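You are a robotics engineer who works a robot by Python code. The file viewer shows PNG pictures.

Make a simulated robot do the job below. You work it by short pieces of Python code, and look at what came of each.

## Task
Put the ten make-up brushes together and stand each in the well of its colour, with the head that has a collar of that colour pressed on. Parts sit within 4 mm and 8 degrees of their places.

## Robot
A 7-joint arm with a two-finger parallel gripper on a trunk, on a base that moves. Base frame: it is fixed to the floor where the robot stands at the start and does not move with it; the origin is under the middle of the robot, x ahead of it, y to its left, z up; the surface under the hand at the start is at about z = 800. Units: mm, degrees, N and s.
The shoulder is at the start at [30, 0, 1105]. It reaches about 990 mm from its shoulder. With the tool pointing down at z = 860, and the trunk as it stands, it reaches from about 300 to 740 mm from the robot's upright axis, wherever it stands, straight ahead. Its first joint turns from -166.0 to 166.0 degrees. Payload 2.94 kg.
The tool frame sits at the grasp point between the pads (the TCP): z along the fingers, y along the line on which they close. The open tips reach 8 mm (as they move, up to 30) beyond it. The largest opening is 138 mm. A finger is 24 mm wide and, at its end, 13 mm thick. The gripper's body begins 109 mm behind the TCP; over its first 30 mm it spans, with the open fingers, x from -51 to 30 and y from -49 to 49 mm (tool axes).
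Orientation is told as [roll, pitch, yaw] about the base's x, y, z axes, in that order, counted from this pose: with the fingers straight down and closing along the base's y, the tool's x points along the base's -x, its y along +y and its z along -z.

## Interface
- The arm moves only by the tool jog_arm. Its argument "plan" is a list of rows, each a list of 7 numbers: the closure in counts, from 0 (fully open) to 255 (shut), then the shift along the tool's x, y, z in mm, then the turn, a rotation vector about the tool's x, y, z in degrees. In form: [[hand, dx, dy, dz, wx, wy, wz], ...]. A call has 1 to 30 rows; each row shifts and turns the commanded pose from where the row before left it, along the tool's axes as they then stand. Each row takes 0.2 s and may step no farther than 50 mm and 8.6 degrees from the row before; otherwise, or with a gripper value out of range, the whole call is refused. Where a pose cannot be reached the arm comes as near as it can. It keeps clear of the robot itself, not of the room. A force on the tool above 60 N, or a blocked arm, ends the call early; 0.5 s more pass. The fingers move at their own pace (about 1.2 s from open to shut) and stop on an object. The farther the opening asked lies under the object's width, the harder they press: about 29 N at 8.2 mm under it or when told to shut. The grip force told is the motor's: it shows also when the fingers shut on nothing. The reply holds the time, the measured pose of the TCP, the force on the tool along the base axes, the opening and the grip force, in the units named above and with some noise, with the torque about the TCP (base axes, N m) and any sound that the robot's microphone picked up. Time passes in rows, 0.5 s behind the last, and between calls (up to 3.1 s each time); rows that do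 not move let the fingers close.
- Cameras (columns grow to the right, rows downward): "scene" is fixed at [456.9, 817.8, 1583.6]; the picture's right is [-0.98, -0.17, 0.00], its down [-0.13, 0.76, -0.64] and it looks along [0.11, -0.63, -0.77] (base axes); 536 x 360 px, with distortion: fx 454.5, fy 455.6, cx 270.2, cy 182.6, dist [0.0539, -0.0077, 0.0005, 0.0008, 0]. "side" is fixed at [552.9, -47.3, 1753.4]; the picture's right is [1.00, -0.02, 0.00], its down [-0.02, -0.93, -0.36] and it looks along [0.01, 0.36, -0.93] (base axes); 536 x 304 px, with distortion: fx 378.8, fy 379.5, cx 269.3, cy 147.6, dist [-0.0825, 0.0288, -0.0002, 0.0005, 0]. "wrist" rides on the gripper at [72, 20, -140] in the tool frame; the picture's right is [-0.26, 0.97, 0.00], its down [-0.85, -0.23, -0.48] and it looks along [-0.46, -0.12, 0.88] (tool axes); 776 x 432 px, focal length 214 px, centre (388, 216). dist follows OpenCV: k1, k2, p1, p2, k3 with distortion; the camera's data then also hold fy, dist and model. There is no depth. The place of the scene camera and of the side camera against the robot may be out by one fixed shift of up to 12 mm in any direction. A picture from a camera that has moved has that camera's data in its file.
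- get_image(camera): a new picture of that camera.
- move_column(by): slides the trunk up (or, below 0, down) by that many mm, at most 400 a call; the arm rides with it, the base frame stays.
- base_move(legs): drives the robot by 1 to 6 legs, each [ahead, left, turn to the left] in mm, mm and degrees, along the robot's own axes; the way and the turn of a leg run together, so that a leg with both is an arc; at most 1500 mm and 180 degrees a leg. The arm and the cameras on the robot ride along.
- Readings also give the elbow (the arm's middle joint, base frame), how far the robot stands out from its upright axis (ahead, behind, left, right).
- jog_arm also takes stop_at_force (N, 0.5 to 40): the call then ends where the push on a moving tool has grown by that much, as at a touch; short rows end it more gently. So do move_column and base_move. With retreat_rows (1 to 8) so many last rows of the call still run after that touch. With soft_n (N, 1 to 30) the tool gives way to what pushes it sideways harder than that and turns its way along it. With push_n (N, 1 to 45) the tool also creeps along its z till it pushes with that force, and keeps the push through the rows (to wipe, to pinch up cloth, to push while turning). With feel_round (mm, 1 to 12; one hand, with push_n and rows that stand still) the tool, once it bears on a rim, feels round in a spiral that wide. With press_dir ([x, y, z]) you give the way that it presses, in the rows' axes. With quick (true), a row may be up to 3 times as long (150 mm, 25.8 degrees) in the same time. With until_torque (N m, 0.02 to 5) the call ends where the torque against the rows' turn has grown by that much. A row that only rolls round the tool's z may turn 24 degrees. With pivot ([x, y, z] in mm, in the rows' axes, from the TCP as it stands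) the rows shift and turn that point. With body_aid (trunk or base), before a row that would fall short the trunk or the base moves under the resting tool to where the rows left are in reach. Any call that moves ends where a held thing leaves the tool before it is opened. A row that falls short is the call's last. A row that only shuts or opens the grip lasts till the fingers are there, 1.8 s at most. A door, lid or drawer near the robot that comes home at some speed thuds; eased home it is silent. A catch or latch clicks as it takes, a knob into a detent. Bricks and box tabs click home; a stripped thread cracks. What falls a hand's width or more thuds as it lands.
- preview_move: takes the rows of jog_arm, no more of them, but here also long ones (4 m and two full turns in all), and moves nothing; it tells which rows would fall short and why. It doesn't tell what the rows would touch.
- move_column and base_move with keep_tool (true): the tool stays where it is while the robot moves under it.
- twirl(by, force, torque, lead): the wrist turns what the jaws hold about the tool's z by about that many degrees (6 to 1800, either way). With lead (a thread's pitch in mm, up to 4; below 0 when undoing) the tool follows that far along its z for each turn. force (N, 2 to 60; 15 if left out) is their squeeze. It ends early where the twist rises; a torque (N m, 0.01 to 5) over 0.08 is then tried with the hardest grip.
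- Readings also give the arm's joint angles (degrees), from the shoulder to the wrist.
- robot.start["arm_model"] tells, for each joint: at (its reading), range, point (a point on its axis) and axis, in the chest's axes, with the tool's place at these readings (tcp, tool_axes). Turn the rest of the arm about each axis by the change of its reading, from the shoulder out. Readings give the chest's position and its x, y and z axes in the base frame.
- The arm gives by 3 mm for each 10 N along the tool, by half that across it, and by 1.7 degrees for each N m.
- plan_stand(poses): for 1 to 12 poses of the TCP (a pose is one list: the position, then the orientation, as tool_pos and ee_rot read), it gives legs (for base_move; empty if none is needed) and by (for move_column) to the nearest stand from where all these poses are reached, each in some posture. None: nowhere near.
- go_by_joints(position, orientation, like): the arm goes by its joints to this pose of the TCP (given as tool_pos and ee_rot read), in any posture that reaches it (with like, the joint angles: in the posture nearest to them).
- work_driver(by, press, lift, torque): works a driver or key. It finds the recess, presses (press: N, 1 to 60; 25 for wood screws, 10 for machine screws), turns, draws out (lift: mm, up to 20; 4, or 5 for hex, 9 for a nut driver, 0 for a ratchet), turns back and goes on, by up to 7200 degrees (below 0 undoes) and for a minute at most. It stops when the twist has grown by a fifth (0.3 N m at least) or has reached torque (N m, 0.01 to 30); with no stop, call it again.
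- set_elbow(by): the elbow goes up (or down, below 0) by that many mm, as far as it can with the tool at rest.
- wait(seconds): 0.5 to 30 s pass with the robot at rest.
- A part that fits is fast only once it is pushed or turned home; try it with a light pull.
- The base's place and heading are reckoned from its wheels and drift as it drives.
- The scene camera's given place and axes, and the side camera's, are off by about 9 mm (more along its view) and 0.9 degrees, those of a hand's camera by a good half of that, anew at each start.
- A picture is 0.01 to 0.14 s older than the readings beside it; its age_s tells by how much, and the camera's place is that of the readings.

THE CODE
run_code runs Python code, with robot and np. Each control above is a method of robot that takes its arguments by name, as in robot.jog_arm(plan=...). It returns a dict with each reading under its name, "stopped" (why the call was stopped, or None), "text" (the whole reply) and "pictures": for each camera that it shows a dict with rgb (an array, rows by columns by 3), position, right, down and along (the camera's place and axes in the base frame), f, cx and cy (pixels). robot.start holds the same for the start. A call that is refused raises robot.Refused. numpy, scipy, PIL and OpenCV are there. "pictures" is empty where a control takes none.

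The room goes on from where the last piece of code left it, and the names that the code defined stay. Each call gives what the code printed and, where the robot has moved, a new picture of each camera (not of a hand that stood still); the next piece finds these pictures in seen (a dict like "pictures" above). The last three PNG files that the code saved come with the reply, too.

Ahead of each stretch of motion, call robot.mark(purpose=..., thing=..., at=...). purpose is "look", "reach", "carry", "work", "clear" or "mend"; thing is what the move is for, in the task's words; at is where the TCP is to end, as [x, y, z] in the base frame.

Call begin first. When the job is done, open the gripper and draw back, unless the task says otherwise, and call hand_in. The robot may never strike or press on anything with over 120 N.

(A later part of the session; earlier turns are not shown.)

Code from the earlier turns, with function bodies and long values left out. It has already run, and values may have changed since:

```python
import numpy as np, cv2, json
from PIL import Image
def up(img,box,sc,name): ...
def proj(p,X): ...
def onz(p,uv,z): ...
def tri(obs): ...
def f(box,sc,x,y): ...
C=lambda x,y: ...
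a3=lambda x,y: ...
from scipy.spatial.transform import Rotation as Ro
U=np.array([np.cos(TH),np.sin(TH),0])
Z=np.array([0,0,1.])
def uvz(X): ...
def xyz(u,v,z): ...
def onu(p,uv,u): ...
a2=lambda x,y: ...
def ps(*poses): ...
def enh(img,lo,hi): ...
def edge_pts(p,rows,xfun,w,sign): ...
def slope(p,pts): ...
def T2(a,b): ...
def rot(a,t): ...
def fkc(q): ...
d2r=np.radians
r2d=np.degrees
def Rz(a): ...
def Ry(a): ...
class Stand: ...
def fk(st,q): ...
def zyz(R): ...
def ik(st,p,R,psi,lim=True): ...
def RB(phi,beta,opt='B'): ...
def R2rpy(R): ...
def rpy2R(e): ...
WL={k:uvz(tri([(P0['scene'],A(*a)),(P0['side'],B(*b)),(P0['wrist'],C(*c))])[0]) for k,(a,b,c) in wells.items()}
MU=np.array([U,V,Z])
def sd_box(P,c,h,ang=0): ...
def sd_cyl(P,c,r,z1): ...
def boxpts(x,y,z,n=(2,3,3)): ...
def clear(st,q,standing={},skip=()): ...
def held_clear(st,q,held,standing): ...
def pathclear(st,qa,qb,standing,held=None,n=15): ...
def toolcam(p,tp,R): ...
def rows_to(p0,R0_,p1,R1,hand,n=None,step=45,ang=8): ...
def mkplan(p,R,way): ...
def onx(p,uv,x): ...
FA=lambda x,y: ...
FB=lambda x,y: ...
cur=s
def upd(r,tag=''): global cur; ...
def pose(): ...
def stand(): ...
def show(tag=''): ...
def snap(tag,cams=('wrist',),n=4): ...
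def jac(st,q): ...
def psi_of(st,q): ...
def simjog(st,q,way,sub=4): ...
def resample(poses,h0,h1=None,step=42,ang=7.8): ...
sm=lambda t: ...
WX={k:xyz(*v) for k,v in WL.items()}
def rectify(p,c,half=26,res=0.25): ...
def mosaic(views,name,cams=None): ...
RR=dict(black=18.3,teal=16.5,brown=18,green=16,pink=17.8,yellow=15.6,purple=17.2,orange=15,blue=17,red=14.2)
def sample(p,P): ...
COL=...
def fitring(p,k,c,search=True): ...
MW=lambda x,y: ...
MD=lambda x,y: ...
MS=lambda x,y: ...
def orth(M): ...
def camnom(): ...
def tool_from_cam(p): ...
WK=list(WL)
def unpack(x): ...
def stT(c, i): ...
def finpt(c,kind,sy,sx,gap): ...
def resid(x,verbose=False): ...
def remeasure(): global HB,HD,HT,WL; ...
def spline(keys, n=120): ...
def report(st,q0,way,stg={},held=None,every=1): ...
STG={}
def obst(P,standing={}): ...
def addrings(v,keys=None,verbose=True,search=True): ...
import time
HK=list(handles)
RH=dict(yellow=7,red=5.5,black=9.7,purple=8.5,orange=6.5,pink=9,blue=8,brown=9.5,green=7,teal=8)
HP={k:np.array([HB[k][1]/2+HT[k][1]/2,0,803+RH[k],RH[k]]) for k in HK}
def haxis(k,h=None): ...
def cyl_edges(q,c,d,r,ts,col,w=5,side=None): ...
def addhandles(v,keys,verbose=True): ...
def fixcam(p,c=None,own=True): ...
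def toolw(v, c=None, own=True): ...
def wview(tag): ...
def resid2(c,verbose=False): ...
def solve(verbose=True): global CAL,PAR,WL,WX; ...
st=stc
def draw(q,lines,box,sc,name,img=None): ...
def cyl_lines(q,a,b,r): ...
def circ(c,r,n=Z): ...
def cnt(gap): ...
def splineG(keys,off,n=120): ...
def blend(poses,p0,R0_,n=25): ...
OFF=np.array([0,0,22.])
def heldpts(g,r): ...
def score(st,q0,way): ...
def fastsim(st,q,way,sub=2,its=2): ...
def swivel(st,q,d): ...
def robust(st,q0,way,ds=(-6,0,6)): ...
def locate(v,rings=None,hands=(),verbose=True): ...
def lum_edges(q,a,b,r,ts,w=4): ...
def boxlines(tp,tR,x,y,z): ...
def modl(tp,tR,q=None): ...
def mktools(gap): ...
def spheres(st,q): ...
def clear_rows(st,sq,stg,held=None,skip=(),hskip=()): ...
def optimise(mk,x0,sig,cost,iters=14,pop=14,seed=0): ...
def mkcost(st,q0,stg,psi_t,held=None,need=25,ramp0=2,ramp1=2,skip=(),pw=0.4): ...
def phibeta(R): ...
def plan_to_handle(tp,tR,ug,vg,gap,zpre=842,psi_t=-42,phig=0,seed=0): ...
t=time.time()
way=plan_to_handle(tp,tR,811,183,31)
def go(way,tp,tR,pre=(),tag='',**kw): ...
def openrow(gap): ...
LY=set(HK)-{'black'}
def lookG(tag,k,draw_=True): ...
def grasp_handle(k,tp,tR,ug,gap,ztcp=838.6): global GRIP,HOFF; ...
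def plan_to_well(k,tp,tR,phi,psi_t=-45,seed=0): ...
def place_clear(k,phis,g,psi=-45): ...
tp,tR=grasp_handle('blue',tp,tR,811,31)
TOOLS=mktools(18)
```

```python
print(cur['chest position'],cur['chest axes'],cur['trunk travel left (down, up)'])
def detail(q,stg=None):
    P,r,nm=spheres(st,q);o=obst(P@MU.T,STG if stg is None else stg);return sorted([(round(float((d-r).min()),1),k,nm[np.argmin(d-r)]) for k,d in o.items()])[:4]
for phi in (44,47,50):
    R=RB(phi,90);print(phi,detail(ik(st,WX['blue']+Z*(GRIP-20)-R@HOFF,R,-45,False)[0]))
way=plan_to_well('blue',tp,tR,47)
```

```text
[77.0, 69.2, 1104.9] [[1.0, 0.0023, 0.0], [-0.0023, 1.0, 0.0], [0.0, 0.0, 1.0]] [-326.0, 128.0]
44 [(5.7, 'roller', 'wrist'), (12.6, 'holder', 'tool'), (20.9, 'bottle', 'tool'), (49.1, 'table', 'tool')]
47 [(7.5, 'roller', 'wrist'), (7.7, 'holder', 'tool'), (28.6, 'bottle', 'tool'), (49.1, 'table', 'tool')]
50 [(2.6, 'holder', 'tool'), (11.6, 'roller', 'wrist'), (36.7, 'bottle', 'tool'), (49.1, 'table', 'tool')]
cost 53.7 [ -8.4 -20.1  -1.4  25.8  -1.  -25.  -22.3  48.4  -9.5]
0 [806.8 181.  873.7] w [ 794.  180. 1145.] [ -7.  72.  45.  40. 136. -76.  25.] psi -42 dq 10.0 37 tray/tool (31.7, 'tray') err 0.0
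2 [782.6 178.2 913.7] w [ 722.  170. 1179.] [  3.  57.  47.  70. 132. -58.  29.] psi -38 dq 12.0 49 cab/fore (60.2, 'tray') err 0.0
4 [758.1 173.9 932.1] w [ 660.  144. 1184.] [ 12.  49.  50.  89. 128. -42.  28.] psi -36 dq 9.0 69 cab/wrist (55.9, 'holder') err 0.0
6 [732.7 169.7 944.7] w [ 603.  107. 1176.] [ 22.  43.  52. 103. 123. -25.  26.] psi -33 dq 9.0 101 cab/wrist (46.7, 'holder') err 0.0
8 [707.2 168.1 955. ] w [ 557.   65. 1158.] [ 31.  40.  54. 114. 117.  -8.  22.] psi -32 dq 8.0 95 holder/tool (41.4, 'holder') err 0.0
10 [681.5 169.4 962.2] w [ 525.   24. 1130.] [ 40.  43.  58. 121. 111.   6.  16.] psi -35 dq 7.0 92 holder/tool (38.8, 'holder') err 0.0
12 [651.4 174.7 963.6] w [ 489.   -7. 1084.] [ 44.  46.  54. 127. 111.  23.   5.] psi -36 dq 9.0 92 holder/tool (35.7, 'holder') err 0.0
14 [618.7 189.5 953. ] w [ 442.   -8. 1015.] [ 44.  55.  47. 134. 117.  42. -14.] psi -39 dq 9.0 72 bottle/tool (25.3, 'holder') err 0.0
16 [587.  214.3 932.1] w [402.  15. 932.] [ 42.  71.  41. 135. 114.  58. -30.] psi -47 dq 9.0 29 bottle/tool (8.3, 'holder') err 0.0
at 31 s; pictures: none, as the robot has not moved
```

```python
def lookW(k,tag):
    global HAX
    o=snap(tag,('wrist','scene','side'));v=o['wrist'];tp,tR=locate(v,[a for a in WK if a not in STG],(),False)
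    print('rings',list(v['obs']),'shift',uvz(CAL['v_'+tag][:3]))
    a=tp+tR@(HOFF+[-GRIP,0,0]);b=tp+tR@(HOFF+[105-GRIP,0,0]);d=tR[:,0];r_=RH[k]
    print('butt model',uvz(a),'well',WL[k],'axis',uvz(d)*100)
    rows=[];rhs=[];ims=[]
    for c_,hw,sc in(('wrist',80,5),('scene',40,10)):
        q=fixcam(o[c_]);ts=np.r_[np.arange(8,50,4.),98,101] if c_=='scene' else np.r_[np.arange(8,45,4.),96,99,102]
        e=cyl_edges(q,a,d,r_,ts,COL[k],4);print(c_,'dir',uvz(np.cross(d,a-q['position'])/np.linalg.norm(np.cross(d,a-q['position']))),[(int(t),round(sx-sg*r_,1)) for t,sg,sx,_ in e if sg<0],[(int(t),round(sx-sg*r_,1)) for t,sg,sx,_ in e if sg>0])
        c0=proj(q,WX[k]+Z*52)[0].astype(int);ims.append(draw(q,cyl_lines(q,a,b,r_)+[circ(b,r_),circ(WX[k],RR[k])],(c0[0]-hw,c0[1]-hw,c0[0]+hw,c0[1]+hw),sc,None))
    Image.fromarray(np.hstack(ims)).save('a.png');return tp,tR
robot.mark(purpose='carry',thing='blue brush handle',at=[float(a) for a in way[-1][0]-Z*32])
r=go(way,tp,tR,tag='H2');tp,tR=lookW('blue','H2')
```

```text
H2 uvz [586.4 215.7 933.2] rpy [-3.9, 89.7, -126.6] F [-0.4, 0.1, -0.9] M [0.08, -0.01, 0.0] gap 17.1 29.0 q [41.7, 70.9, 41.5, 135.4, 113.7, 57.3, -30.2] stop None t 34.8
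rings ['brown', 'blue', 'red'] shift [ 0.8  0.3 -1.6]
butt model [603.6 234.5 856.6] well [604.1 232.6 844.3] axis [  0.2   0.4 100. ]
wrist dir [-0.8  0.6 -0. ] [(8, np.float64(1.2)), (12, np.float64(0.9)), (16, np.float64(0.5)), (20, np.float64(0.3)), (24, np.float64(0.3)), (28, np.float64(-0.2)), (32, np.float64(-0.1)), (36, np.float64(-0.5)), (40, np.float64(-1.6)), (96, np.float64(0.5)), (99, np.float64(0.6)), (102, np.float64(0.3))] [(8, np.float64(-0.4)), (12, np.float64(-0.2)), (16, np.float64(0.0)), (20, np.float64(-0.0)), (24, np.float64(0.2)), (28, np.float64(0.3)), (32, np.float64(0.2)), (36, np.float64(0.2)), (40, np.float64(0.2)), (44, np.float64(0.3)), (96, np.float64(-0.1)), (99, np.float64(0.1)), (102, np.float64(0.2))]
scene dir [ 1.  0. -0.] [(8, np.float64(-0.8)), (12, np.float64(0.8)), (16, np.float64(0.9)), (20, np.float64(0.9)), (24, np.float64(0.9)), (28, np.float64(0.9)), (32, np.float64(0.9)), (36, np.float64(0.9)), (40, np.float64(1.0)), (44, np.float64(1.1)), (48, np.float64(1.1))] [(8, np.float64(-2.0)), (12, np.float64(-1.0)), (16, np.float64(-0.6)), (20, np.float64(-0.4)), (24, np.float64(-0.3)), (28, np.float64(-0.2)), (32, np.float64(-0.3)), (36, np.float64(-0.3)), (40, np.float64(-0.2)), (44, np.float64(-0.2)), (48, np.float64(-0.2))]
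at 35 s; pictures: scene, wrist, side, a.png
```

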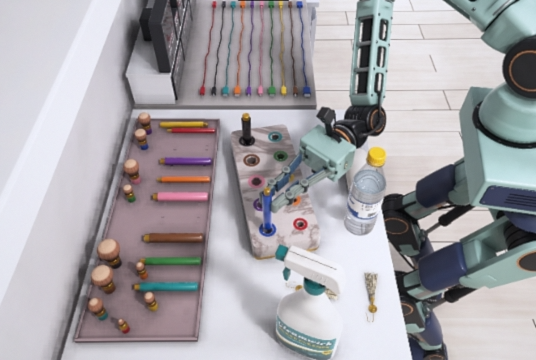

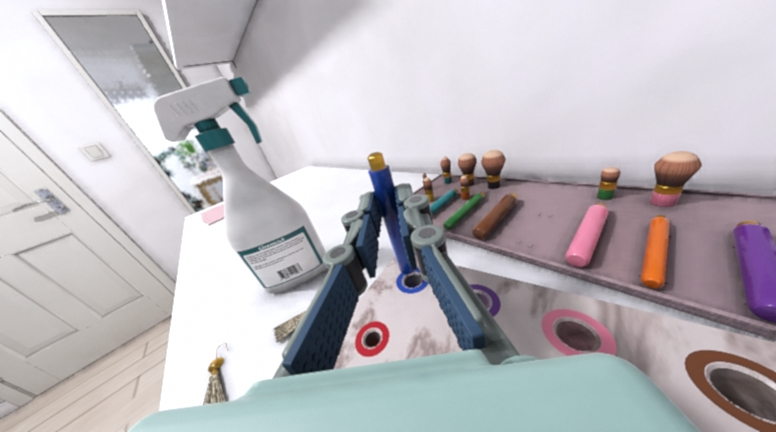

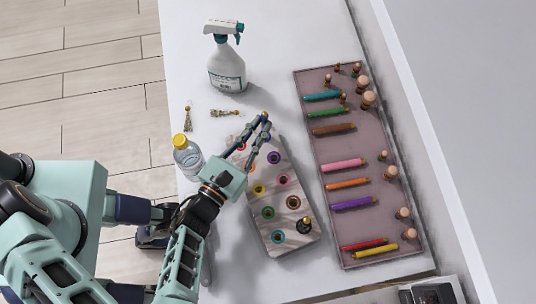

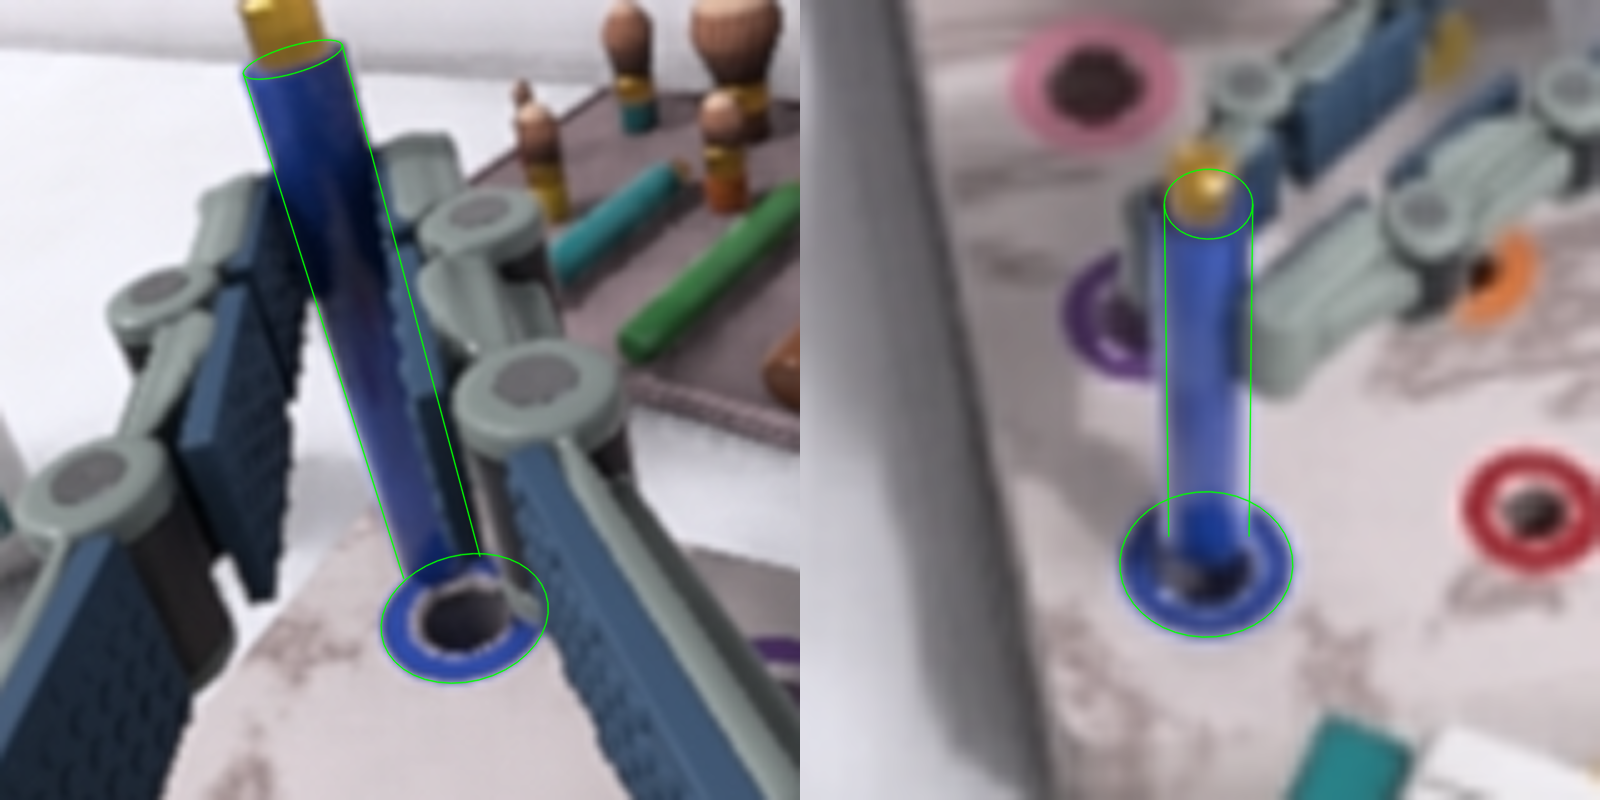

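```python
def insert(k,tp,tR,phi,depth,corr=np.zeros(3),gain=0.65,force=7):
    Rw=RB(phi,90);a=tp+tR@(HOFF+[-GRIP,0,0])+corr;tgt=a+(WX[k]-a)*gain;z0=a[2];z1=WX[k][2]-depth
    zs=[z0-4]+list(np.linspace(z0-4,z1,int(np.ceil((z0-4-z1)/9))+1)[1:])
    way=[(np.r_[tgt[:2],z]-corr-Rw@(HOFF+[-GRIP,0,0]),Rw,cnt(max(0,2*RH[k]-10))) for z in zs]
    r=go(way,tp,tR,tag='ins',stop_at_force=force)
    o=snap('I'+k,('wrist',));tp,tR=locate(o['wrist'],[a for a in WK if a not in STG and a!=k],(),False)
    print('butt',uvz(tp+tR@(HOFF+[-GRIP,0,0])),'well',WL[k]);up(o['wrist']['rgb'],(290,130,490,330),4,'a.png');return tp,tR
tp,tR=insert('blue',tp,tR,47,20)
```

```text
ins uvz [586.8 210.3 902.7] rpy [-96.6, 89.6, 140.1] F [0.4, -0.1, -0.3] M [-0.04, -0.01, 0.02] gap 17.1 28.9 q [40.7, 75.7, 38.2, 132.3, 110.8, 58.8, -31.1] stop None t 36.5
butt [603.7 231.2 825.6] well [604.1 232.6 844.3]
at 37 s; pictures: scene, wrist, side, a.png
```

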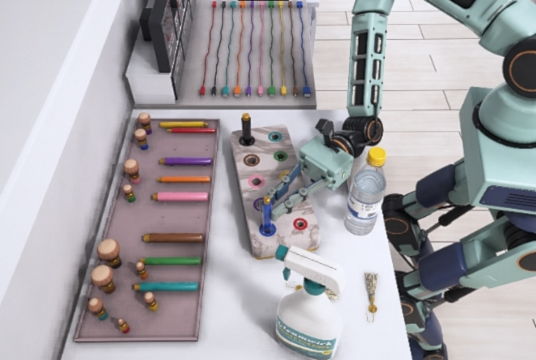

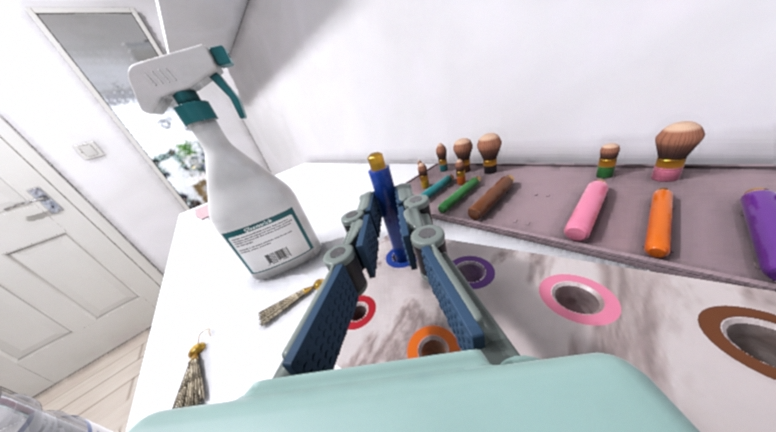

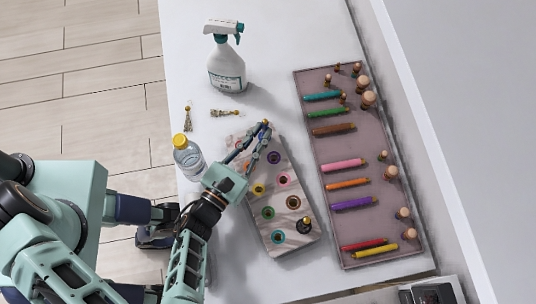

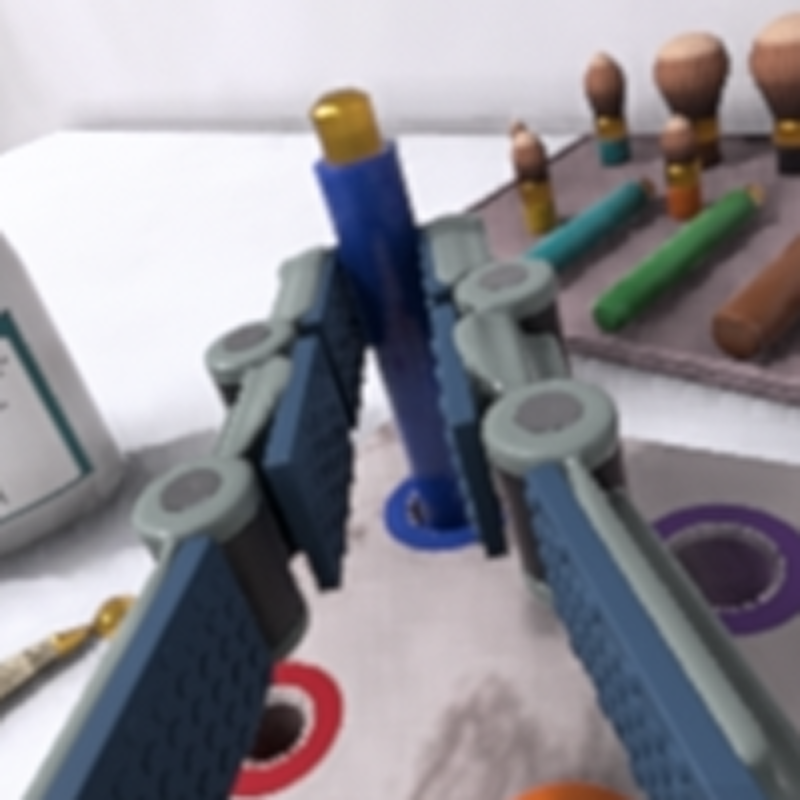

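```python
TP_I=(tp,tR)
ims=[]
for tag in ('G1','G1c','H1i'):
    v=wview(tag);q=fixcam(v);c0=proj(q,xyz(748,-95,810))[0].astype(int);b=(c0[0]-32,c0[1]-32,c0[0]+32,c0[1]+32);print(tag,b)
    L=[[xyz(u,-130,810),xyz(u,-60,810)] for u in(730,)]+[[xyz(720,vv,810),xyz(780,vv,810)] for vv in(-122,)]+[circ(xyz(754,-97.5,813),4,U),circ(xyz(766.5,-97.4,813),7,U)]
    ims.append(draw(q,L,b,10,None))
Image.fromarray(np.hstack(ims)).save('a.png')
v=wview('H1i');up(v['rgb'],(470,150,600,275),10,'b.png')
```

```text
G1 (np.int64(432), np.int64(198), np.int64(496), np.int64(262))
G1c (np.int64(447), np.int64(214), np.int64(511), np.int64(278))
H1i (np.int64(500), np.int64(202), np.int64(564), np.int64(266))
at 37 s; pictures: a.png, b.png
```

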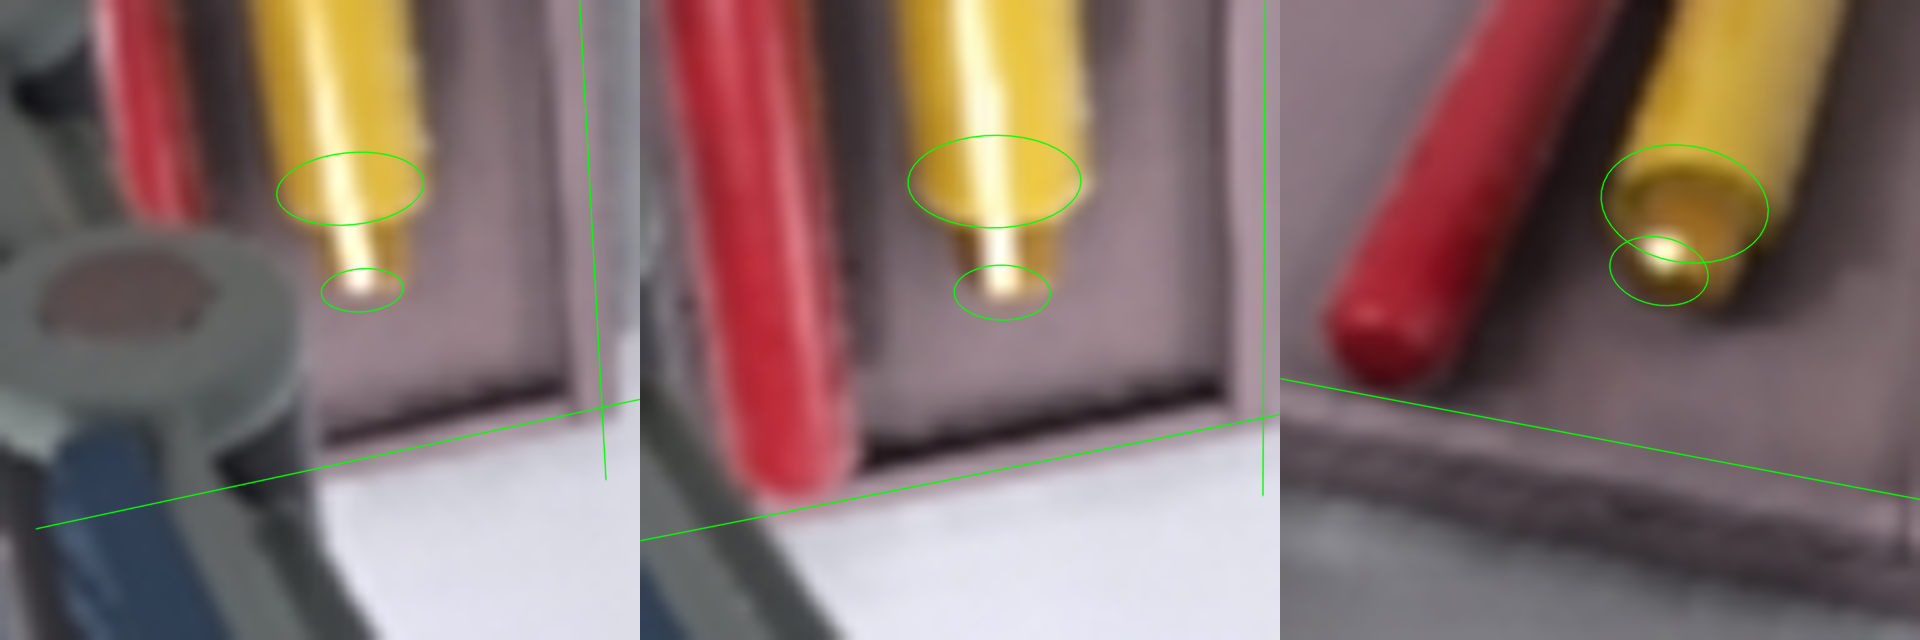

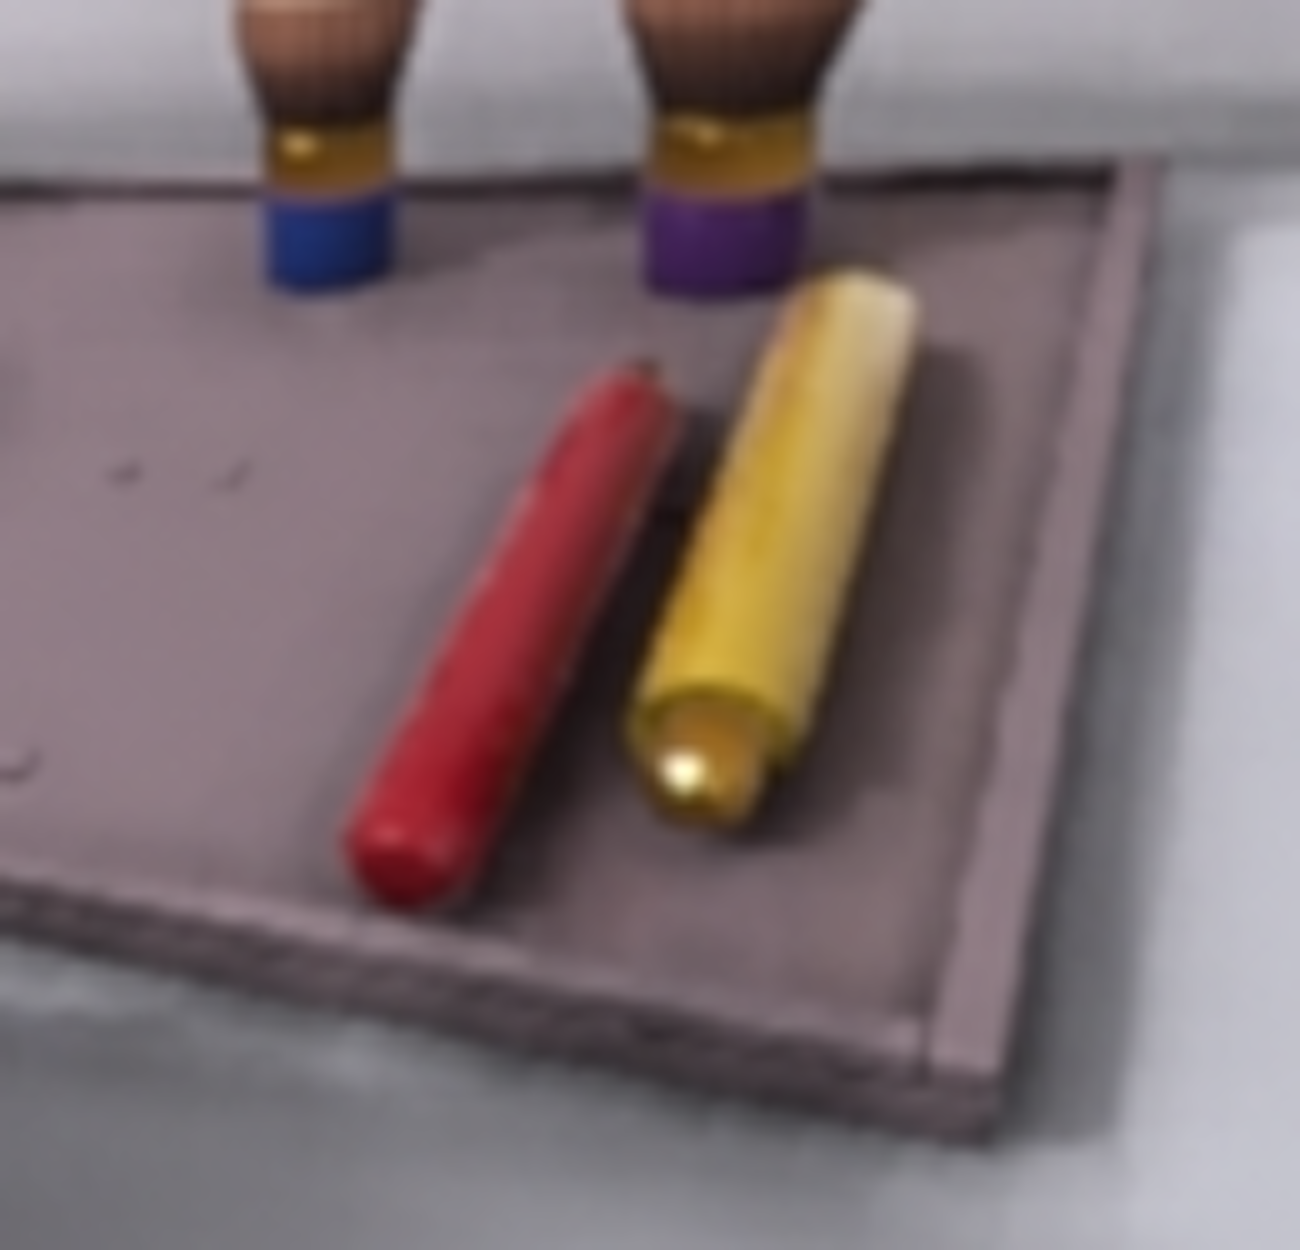

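```python
print('rim corner',*[ (uvz(a),b) for a,b in [tri([(fixcam(wview('G1')),f((432,198),10,618,422)),(fixcam(wview('H1i')),f((470,150),10,1003,1073)),(fixcam(wview('N')),f((250,70),6,1395,993)),(fixcam(wview('G1c')),f((250,100),5,1305,778))])]])
print('yellow tip',*[ (uvz(a),b) for a,b in [tri([(fixcam(wview('G1')),f((432,198),10,364,297)),(fixcam(wview('H1i')),f((470,150),10,700,795)),(fixcam(wview('N')),f((250,70),6,1252,890)),(fixcam(wview('G1c')),f((447,214),10,363,298))])]])
def release(k,gap,tp):
    robot.mark(purpose='clear',thing=k+' brush handle',at=[float(a) for a in tp])
    r=upd(robot.jog_arm(plan=[openrow(gap)]),'open');show('open');print([l for l in r['text'].split('\n') if 'sound' in l or 'heard' in l])
    STG[k]=(WL[k][:2],RH[k]+0.7,924)
    o=snap('R'+k,('wrist','scene'),2);tp,tR=locate(o['wrist'],[a for a in WK if a not in STG],(),False);ims=[]
    for c_,hw,sc in(('wrist',80,4),('scene',32,10)):
        q=fixcam(o[c_]);a=WX[k];b=np.r_[a[:2],910.5];c0=proj(q,a+Z*40)[0].astype(int)
        ims.append(draw(q,cyl_lines(q,a,b,RH[k])+[circ(b,RH[k])],(c0[0]-hw,c0[1]-hw,c0[0]+hw,c0[1]+hw),sc,None))
    Image.fromarray(np.hstack(ims)).save('b.png');return tp,tR
tp,tR=release('blue',28,tp);TOOLS=mktools(28)
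way=plan_to_handle(tp,tR,742.5,-76.8,18);report(st,np.array(cur['joint angles']),way,STG,None,2);
```

```text
rim corner (array([ 727.4, -124.5,  808.1]), [array([ 0., -1.]), array([-0.6, -0.5]), array([0.4, 0.6]), array([-0.1,  0.4])])
yellow tip (array([753.8, -98. , 813.2]), [array([ 0.3, -0.6]), array([-1.7, -0.4]), array([0.5, 0.5]), array([ 0.5, -0.4])])
open uvz [587.  211.5 902.6] rpy [177.0, 89.6, 53.9] F [0.4, -0.8, 0.4] M [-0.03, 0.0, -0.01] gap 27.8 0.0 q [40.7, 75.8, 38.2, 132.3, 110.6, 59.0, -31.4] stop None t 37.1
[]
cost 60.3 [ -0.2  -6.8 -18.3  39.1  -1.1 -12.3  -2.8  16.8]
0 [585.1 209.2 939.5] w [399.  11. 944.] [ 43.  69.  42. 137. 115.  57. -29.] psi -46 dq 7.0 4 s_blue/tool  err 0.0
2 [609.4 156.3 953.7] w [ 416.  -23. 1021.] [ 48.  52.  46. 138. 122.  44. -18.] psi -36 dq 8.0 32 s_blue/tool  err 0.0
4 [634.  105.5 959.5] w [ 442.  -42. 1083.] [ 51.  41.  51. 134. 123.  29.  -4.] psi -30 dq 8.0 76 s_black/tool  err 0.0
6 [655.9  59.1 959.6] w [ 473.  -48. 1130.] [ 52.  36.  55. 129. 122.  11.   8.] psi -29 dq 9.0 41 s_black/tool  err 0.0
8 [676.7  17.7 955.5] w [ 515.  -48. 1164.] [ 52.  37.  59. 120. 125.  -8.  13.] psi -32 dq 10.0 26 s_black/tool  err 0.0
10 [697.2 -17.4 948. ] w [ 572.  -50. 1188.] [ 46.  41.  58. 108. 130. -28.  13.] psi -35 dq 10.0 28 s_black/tool  err 0.0
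12 [716.6 -49.2 932.9] w [ 639.  -59. 1193.] [ 37.  47.  54.  93. 134. -46.  14.] psi -37 dq 9.0 38 s_black/tool  err 0.0
14 [736.1 -75.2 899.9] w [ 715.  -75. 1171.] [ 28.  58.  48.  72. 136. -64.  12.] psi -40 dq 11.0 40 holder/tool  err 0.0
15 [742.5 -76.8 864. ] w [ 742.  -77. 1136.] [ 24.  64.  46.  64. 136. -69.  11.] psi -41 dq 8.0 28 tray/tool  err 0.0
at 37 s; pictures: scene, wrist, side, b.png
```

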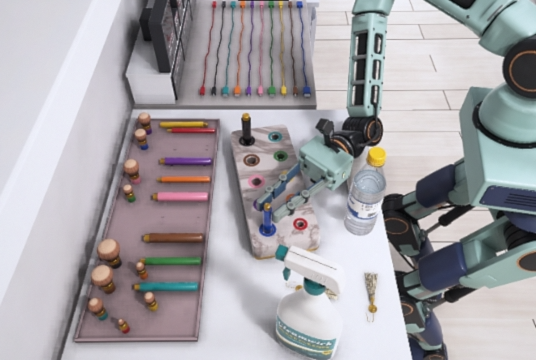

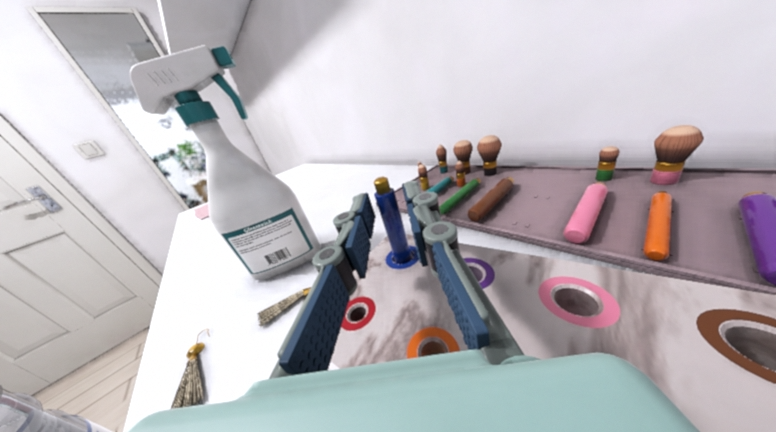

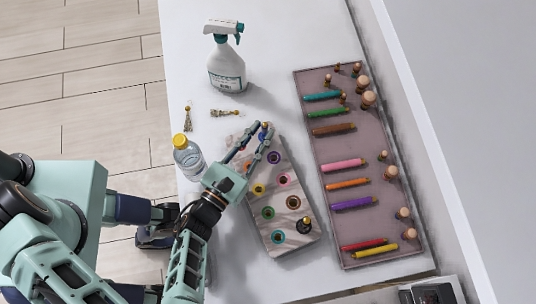

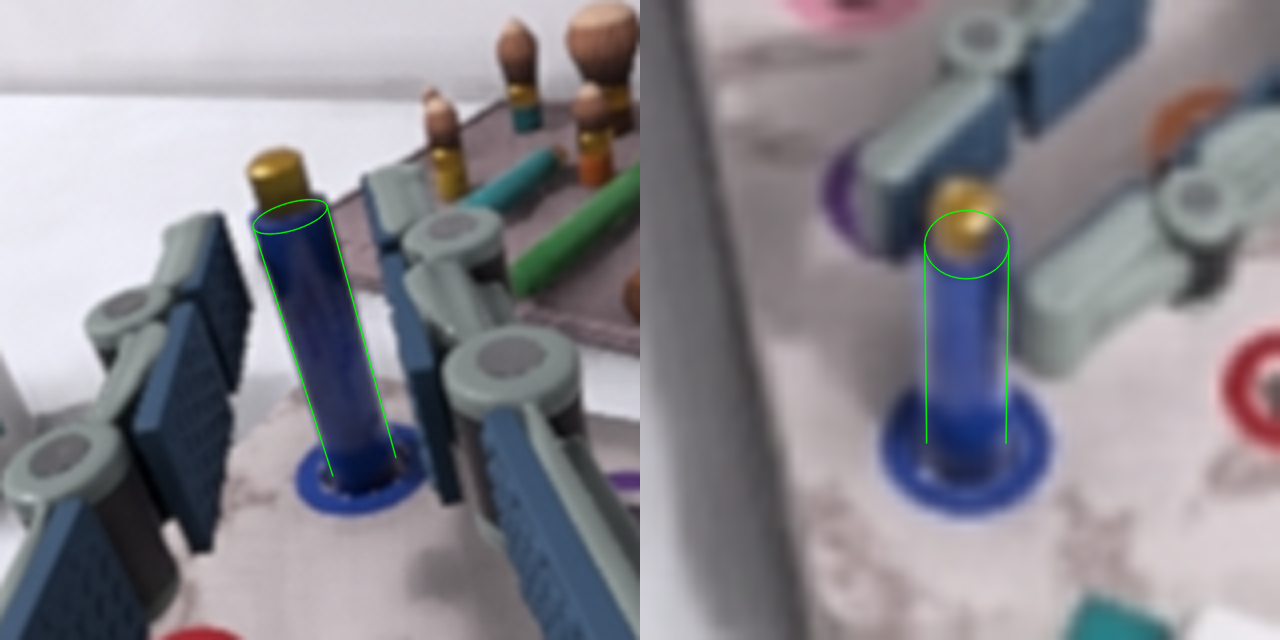

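```python
def fixstart(way,tp,tR,gap0):
    # straight up first, until the fingers are over the brass end; keep the opening meanwhile
    way=list(way);h0=cnt(gap0);top=np.r_[tp[:2],946.]
    while way and way[0][0][2]<944: way.pop(0)
    n=1 if 946-tp[2]<=47 else 2
    pre=[(tp+(top-tp)*(i+1)/n,tR,h0) for i in range(n)]
    nxt=way[0];br=rows_to(top,tR,nxt[0],nxt[1],h0,step=45,ang=8)
    if np.linalg.norm(nxt[0]-top)<8 and len(way)>1: way.pop(0);br=rows_to(top,tR,way[0][0],way[0][1],h0,step=45,ang=8)
    return pre+br+way[1:]
way=fixstart(way,tp,tR,28);sq=report(st,np.array(cur['joint angles']),way[:4],STG,None,1);print(robust(st,np.array(cur['joint angles']),way,(-2,0,2)))
robot.mark(purpose='reach',thing='red brush handle',at=[float(a) for a in xyz(742,-76.8,839)])
r=go(way,tp,tR,tag='G3')
o=snap('G3',('wrist','scene'));v=o['wrist'];tp,tR=locate(v,['teal','brown','green','pink','yellow'],['red','purple','orange','pink'])
print('grip pt',uvz(tp+tR@OFF),Ro.from_matrix(RB(0,0).T@tR).as_rotvec(degrees=True))
q=fixcam(v);c,d,r_=haxis('red');L=cyl_lines(q,c-d*55,c+d*50,r_)+[circ(xyz(755,-98.3,813),4,U)]+[[xyz(727.4,-124.5,808.1),xyz(727.4,0,808.1)]]
draw(q,L,(290,100,490,300),5,'a.png');
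```

```text
0 [586.9 212.5 946. ] w [401.  14. 944.] [ 43.  69.  43. 136. 114.  58. -29.] psi -47 dq 7.0 11 s_blue/tool  err 0.0
1 [591.7 197.8 947.4] w [403.   3. 964.] [ 44.  65.  43. 138. 117.  54. -27.] psi -44 dq 5.0 10 s_blue/tool  err 0.0
2 [596.5 183.2 948.7] w [406.  -7. 985.] [ 45.  60.  44. 138. 119.  51. -24.] psi -41 dq 5.0 10 s_blue/tool  err 0.0
3 [609.4 156.3 953.7] w [ 416.  -23. 1021.] [ 48.  52.  46. 138. 122.  44. -18.] psi -36 dq 8.0 32 s_blue/tool  err 0.0
[(7, -39, -68, 138, 114), (7, -41, -69, 136, 114), (7, -44, -70, 133, 115)]
G3 uvz [740.5 -79.  865.4] rpy [0.3, 0.0, -169.7] F [0.5, 0.5, -0.5] M [-0.01, -0.03, 0.0] gap 17.7 0.1 q [24.2, 63.9, 46.7, 64.6, 135.1, -68.6, 10.8] stop None t 41.8
teal 72 16.14 0.19 [ 1.7 -1.8  0. ]
view shift [-0.2  1.1  0.8] [0.02, 0.04, -0.03] rings ['teal'] handles ['purple', 'orange', 'pink'] res 0.7
grip pt [742.  -78.7 842.5] [-0.4  0.1 -0.3]
at 42 s; pictures: scene, wrist, side, a.png
```

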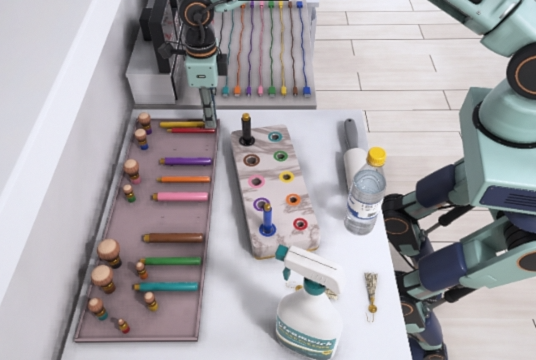

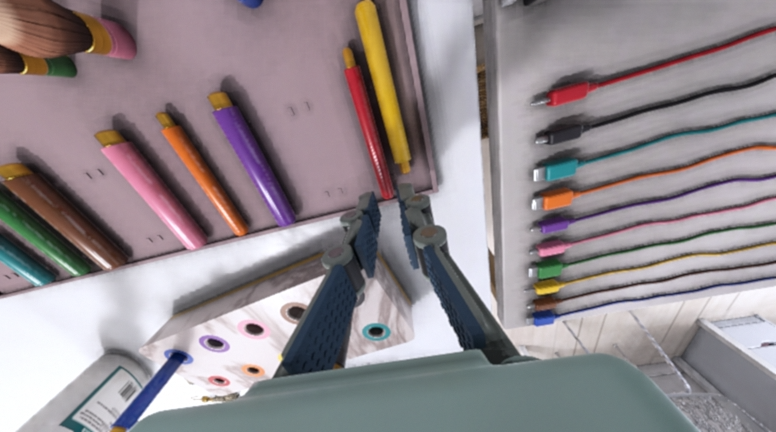

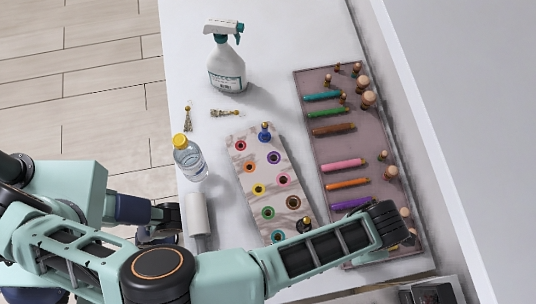

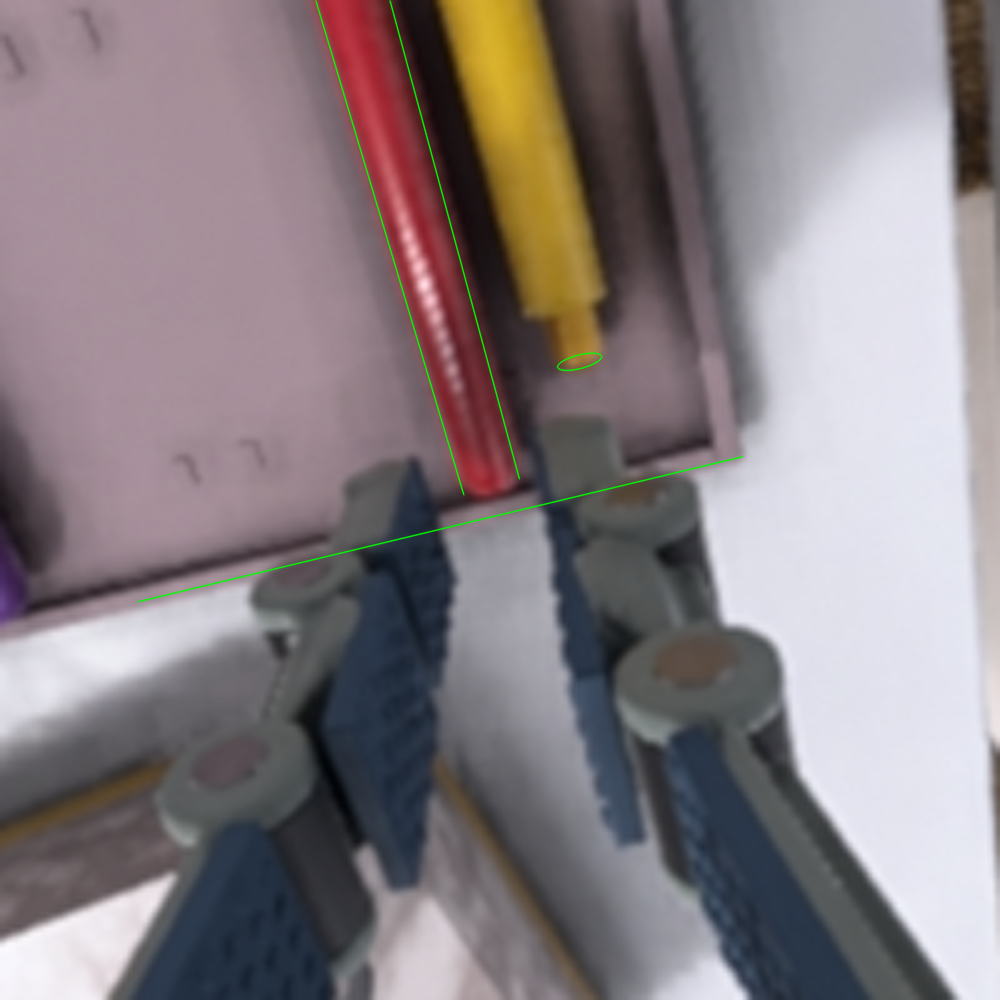

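```python
Rg=RB(0,0)
r=go([(xyz(741,-77.9,z),Rg,cnt(18.5)) for z in (854,845,840.5,838.3)],tp,tR,tag='down',stop_at_force=5)
if not r['stopped']:
    r=upd(robot.jog_arm(plan=[openrow(3)]),'grip');show('grip')
o=snap('G3c',('wrist',));v=o['wrist'];tp,tR=locate(v,False,['purple','orange','pink'])
print('tcp',uvz(tp),Ro.from_matrix(RB(0,0).T@tR).as_rotvec(degrees=True))
q=fixcam(v);c,d,r_=haxis('red');L=cyl_lines(q,c-d*55,c+d*50,r_)+[circ(xyz(755,-98.3,813),4,U)]+[[xyz(727.4,-124.5,808.1),xyz(727.4,0,808.1)]]
draw(q,L,(290,20,490,260),5,'a.png');
```

```text
down uvz [742.2 -75.4 838.8] rpy [0.1, -0.4, -170.4] F [0.0, -0.2, 1.3] M [-0.01, 0.02, 0.02] gap 17.4 0.1 q [23.4, 66.5, 45.8, 63.7, 134.4, -67.1, 11.5] stop None t 43.5
grip uvz [743.8 -76.  838. ] rpy [0.0, -0.5, -170.2] F [0.7, -0.2, 1.1] M [-0.02, -0.02, 0.0] gap 12.0 21.3 q [23.4, 66.6, 45.8, 63.6, 134.3, -67.1, 11.2] stop None t 44.1
view shift [-0.  -1.  -1.6] [-0.06, -0.02, 0.01] rings [] handles ['purple', 'orange', 'pink'] res 1.4
tcp [744.3 -76.4 836.4] [-0.1 -0.3  0. ]
at 44 s; pictures: scene, wrist, side, a.png
```

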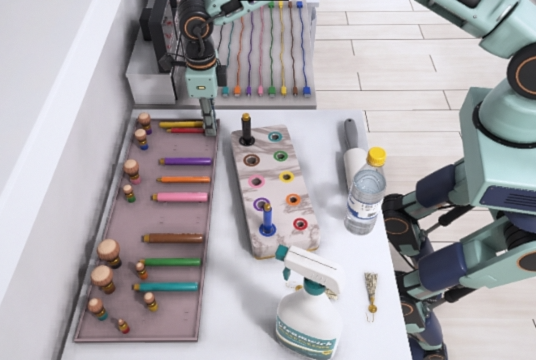

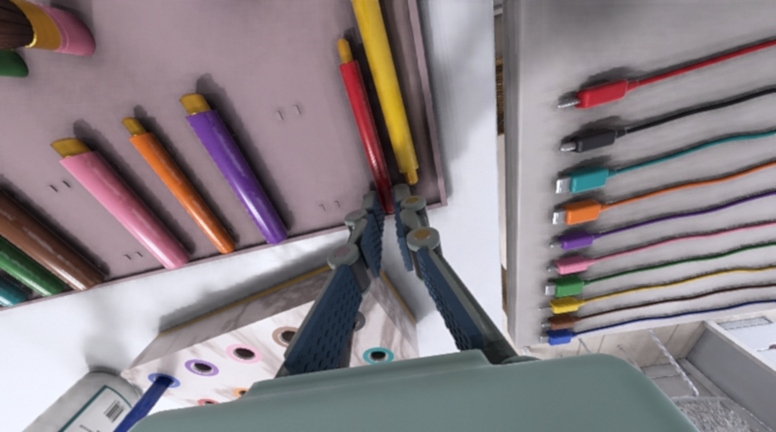

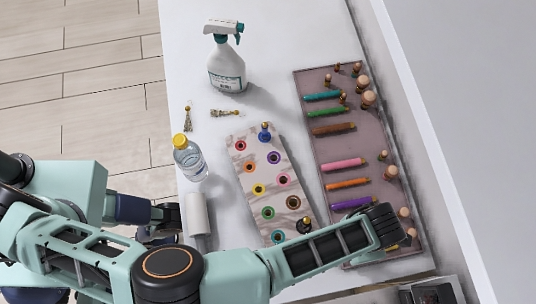

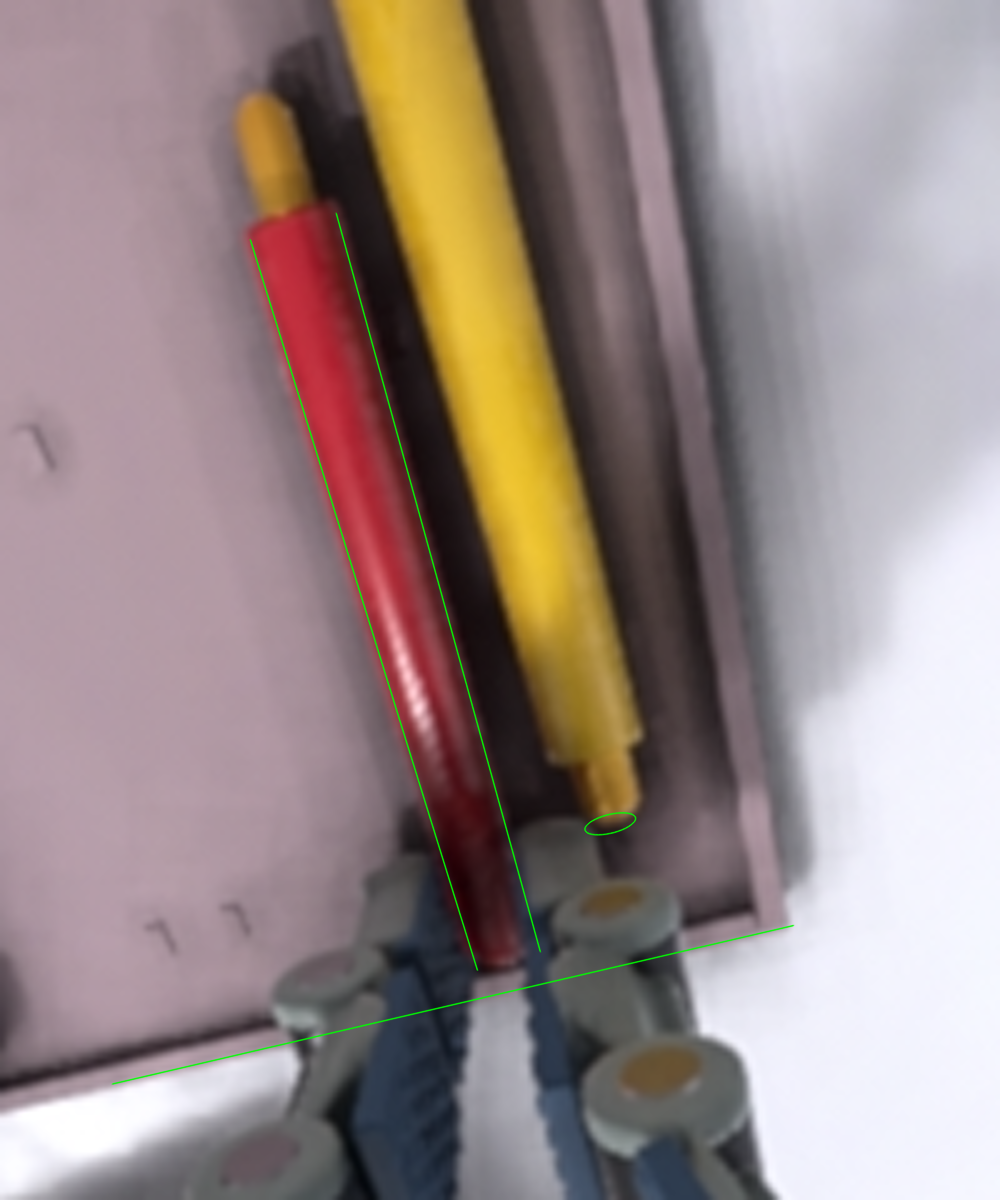

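```python
g0=uvz(tp);h=cnt(3)
robot.mark(purpose='carry',thing='red brush handle',at=[float(a) for a in xyz(g0[0]+1,g0[1]+16,g0[2])])
way=[(xyz(g0[0]+0.5,g0[1],g0[2]+6),tR,h),(xyz(g0[0]+1,g0[1]+8,g0[2]+8),tR,h),(xyz(g0[0]+1,g0[1]+16,g0[2]+6),tR,h),(xyz(g0[0]+1,g0[1]+16,g0[2]+2.5),tR,h),(xyz(g0[0]+1,g0[1]+16,g0[2]+0.3),tR,h)]
r=go(way,tp,tR,tag='shift',stop_at_force=6)
r=upd(robot.jog_arm(plan=[openrow(21)]),'open');show('open')
o=snap('G3d',('wrist',));v=o['wrist'];tp,tR=locate(v,False,['purple','orange','pink']);print('tcp',uvz(tp))
def fit_lying(v,k,v0,us=np.arange(-30,46,5.)):
    q=fixcam(v);h=np.array([v0,0,CAL['floor'][0]+RH[k],RH[k]])
    for it in range(3):
        c,d,r_=haxis(k,h);e=cyl_edges(q,c,d,r_,us,COL[k],4.5);pr=[(a,b) for a in e for b in e if a[0]==b[0] and a[1]<b[1] and abs(b[2]-a[2]-2*r_)<3]
        if len(pr)<4: print('few',len(pr));return h
        X=np.array([uvz(onz(q,(a[3]+b[3])/2,h[2])) for a,b in pr]);pf=np.polyfit(X[:,0]-790,X[:,1],1);h[0],h[1]=pf[1],pf[0]
    print(k,len(pr),'v',h[0].round(1),'slope deg',r2d(h[1]).round(2));return h
HP['red']=fit_lying(v,'red',-61);q=fixcam(v);c,d,r_=haxis('red');draw(q,cyl_lines(q,c-d*55,c+d*50,r_),(290,20,490,260),4,'a.png');
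```

```text
shift uvz [744.3 -61.6 837.4] rpy [0.0, -0.5, -170.2] F [0.0, 0.2, -0.4] M [0.02, -0.01, -0.02] gap 12.0 20.8 q [22.3, 66.2, 45.9, 64.5, 134.2, -66.7, 12.9] stop None t 45.8
open uvz [744.3 -61.8 837.4] rpy [0.0, -0.5, -170.2] F [-0.4, 0.0, 0.5] M [-0.02, -0.04, 0.0] gap 21.0 0.0 q [22.3, 66.2, 45.9, 64.5, 134.2, -66.7, 12.9] stop None t 46.3
view shift [ 0.  -0.6 -1.2] [-0.05, -0.02, 0.01] rings [] handles ['purple', 'orange', 'pink'] res 1.2
tcp [744.9 -61.6 837. ]
red 14 v -61.7 slope deg 0.14
at 46 s; pictures: scene, wrist, side, a.png
```

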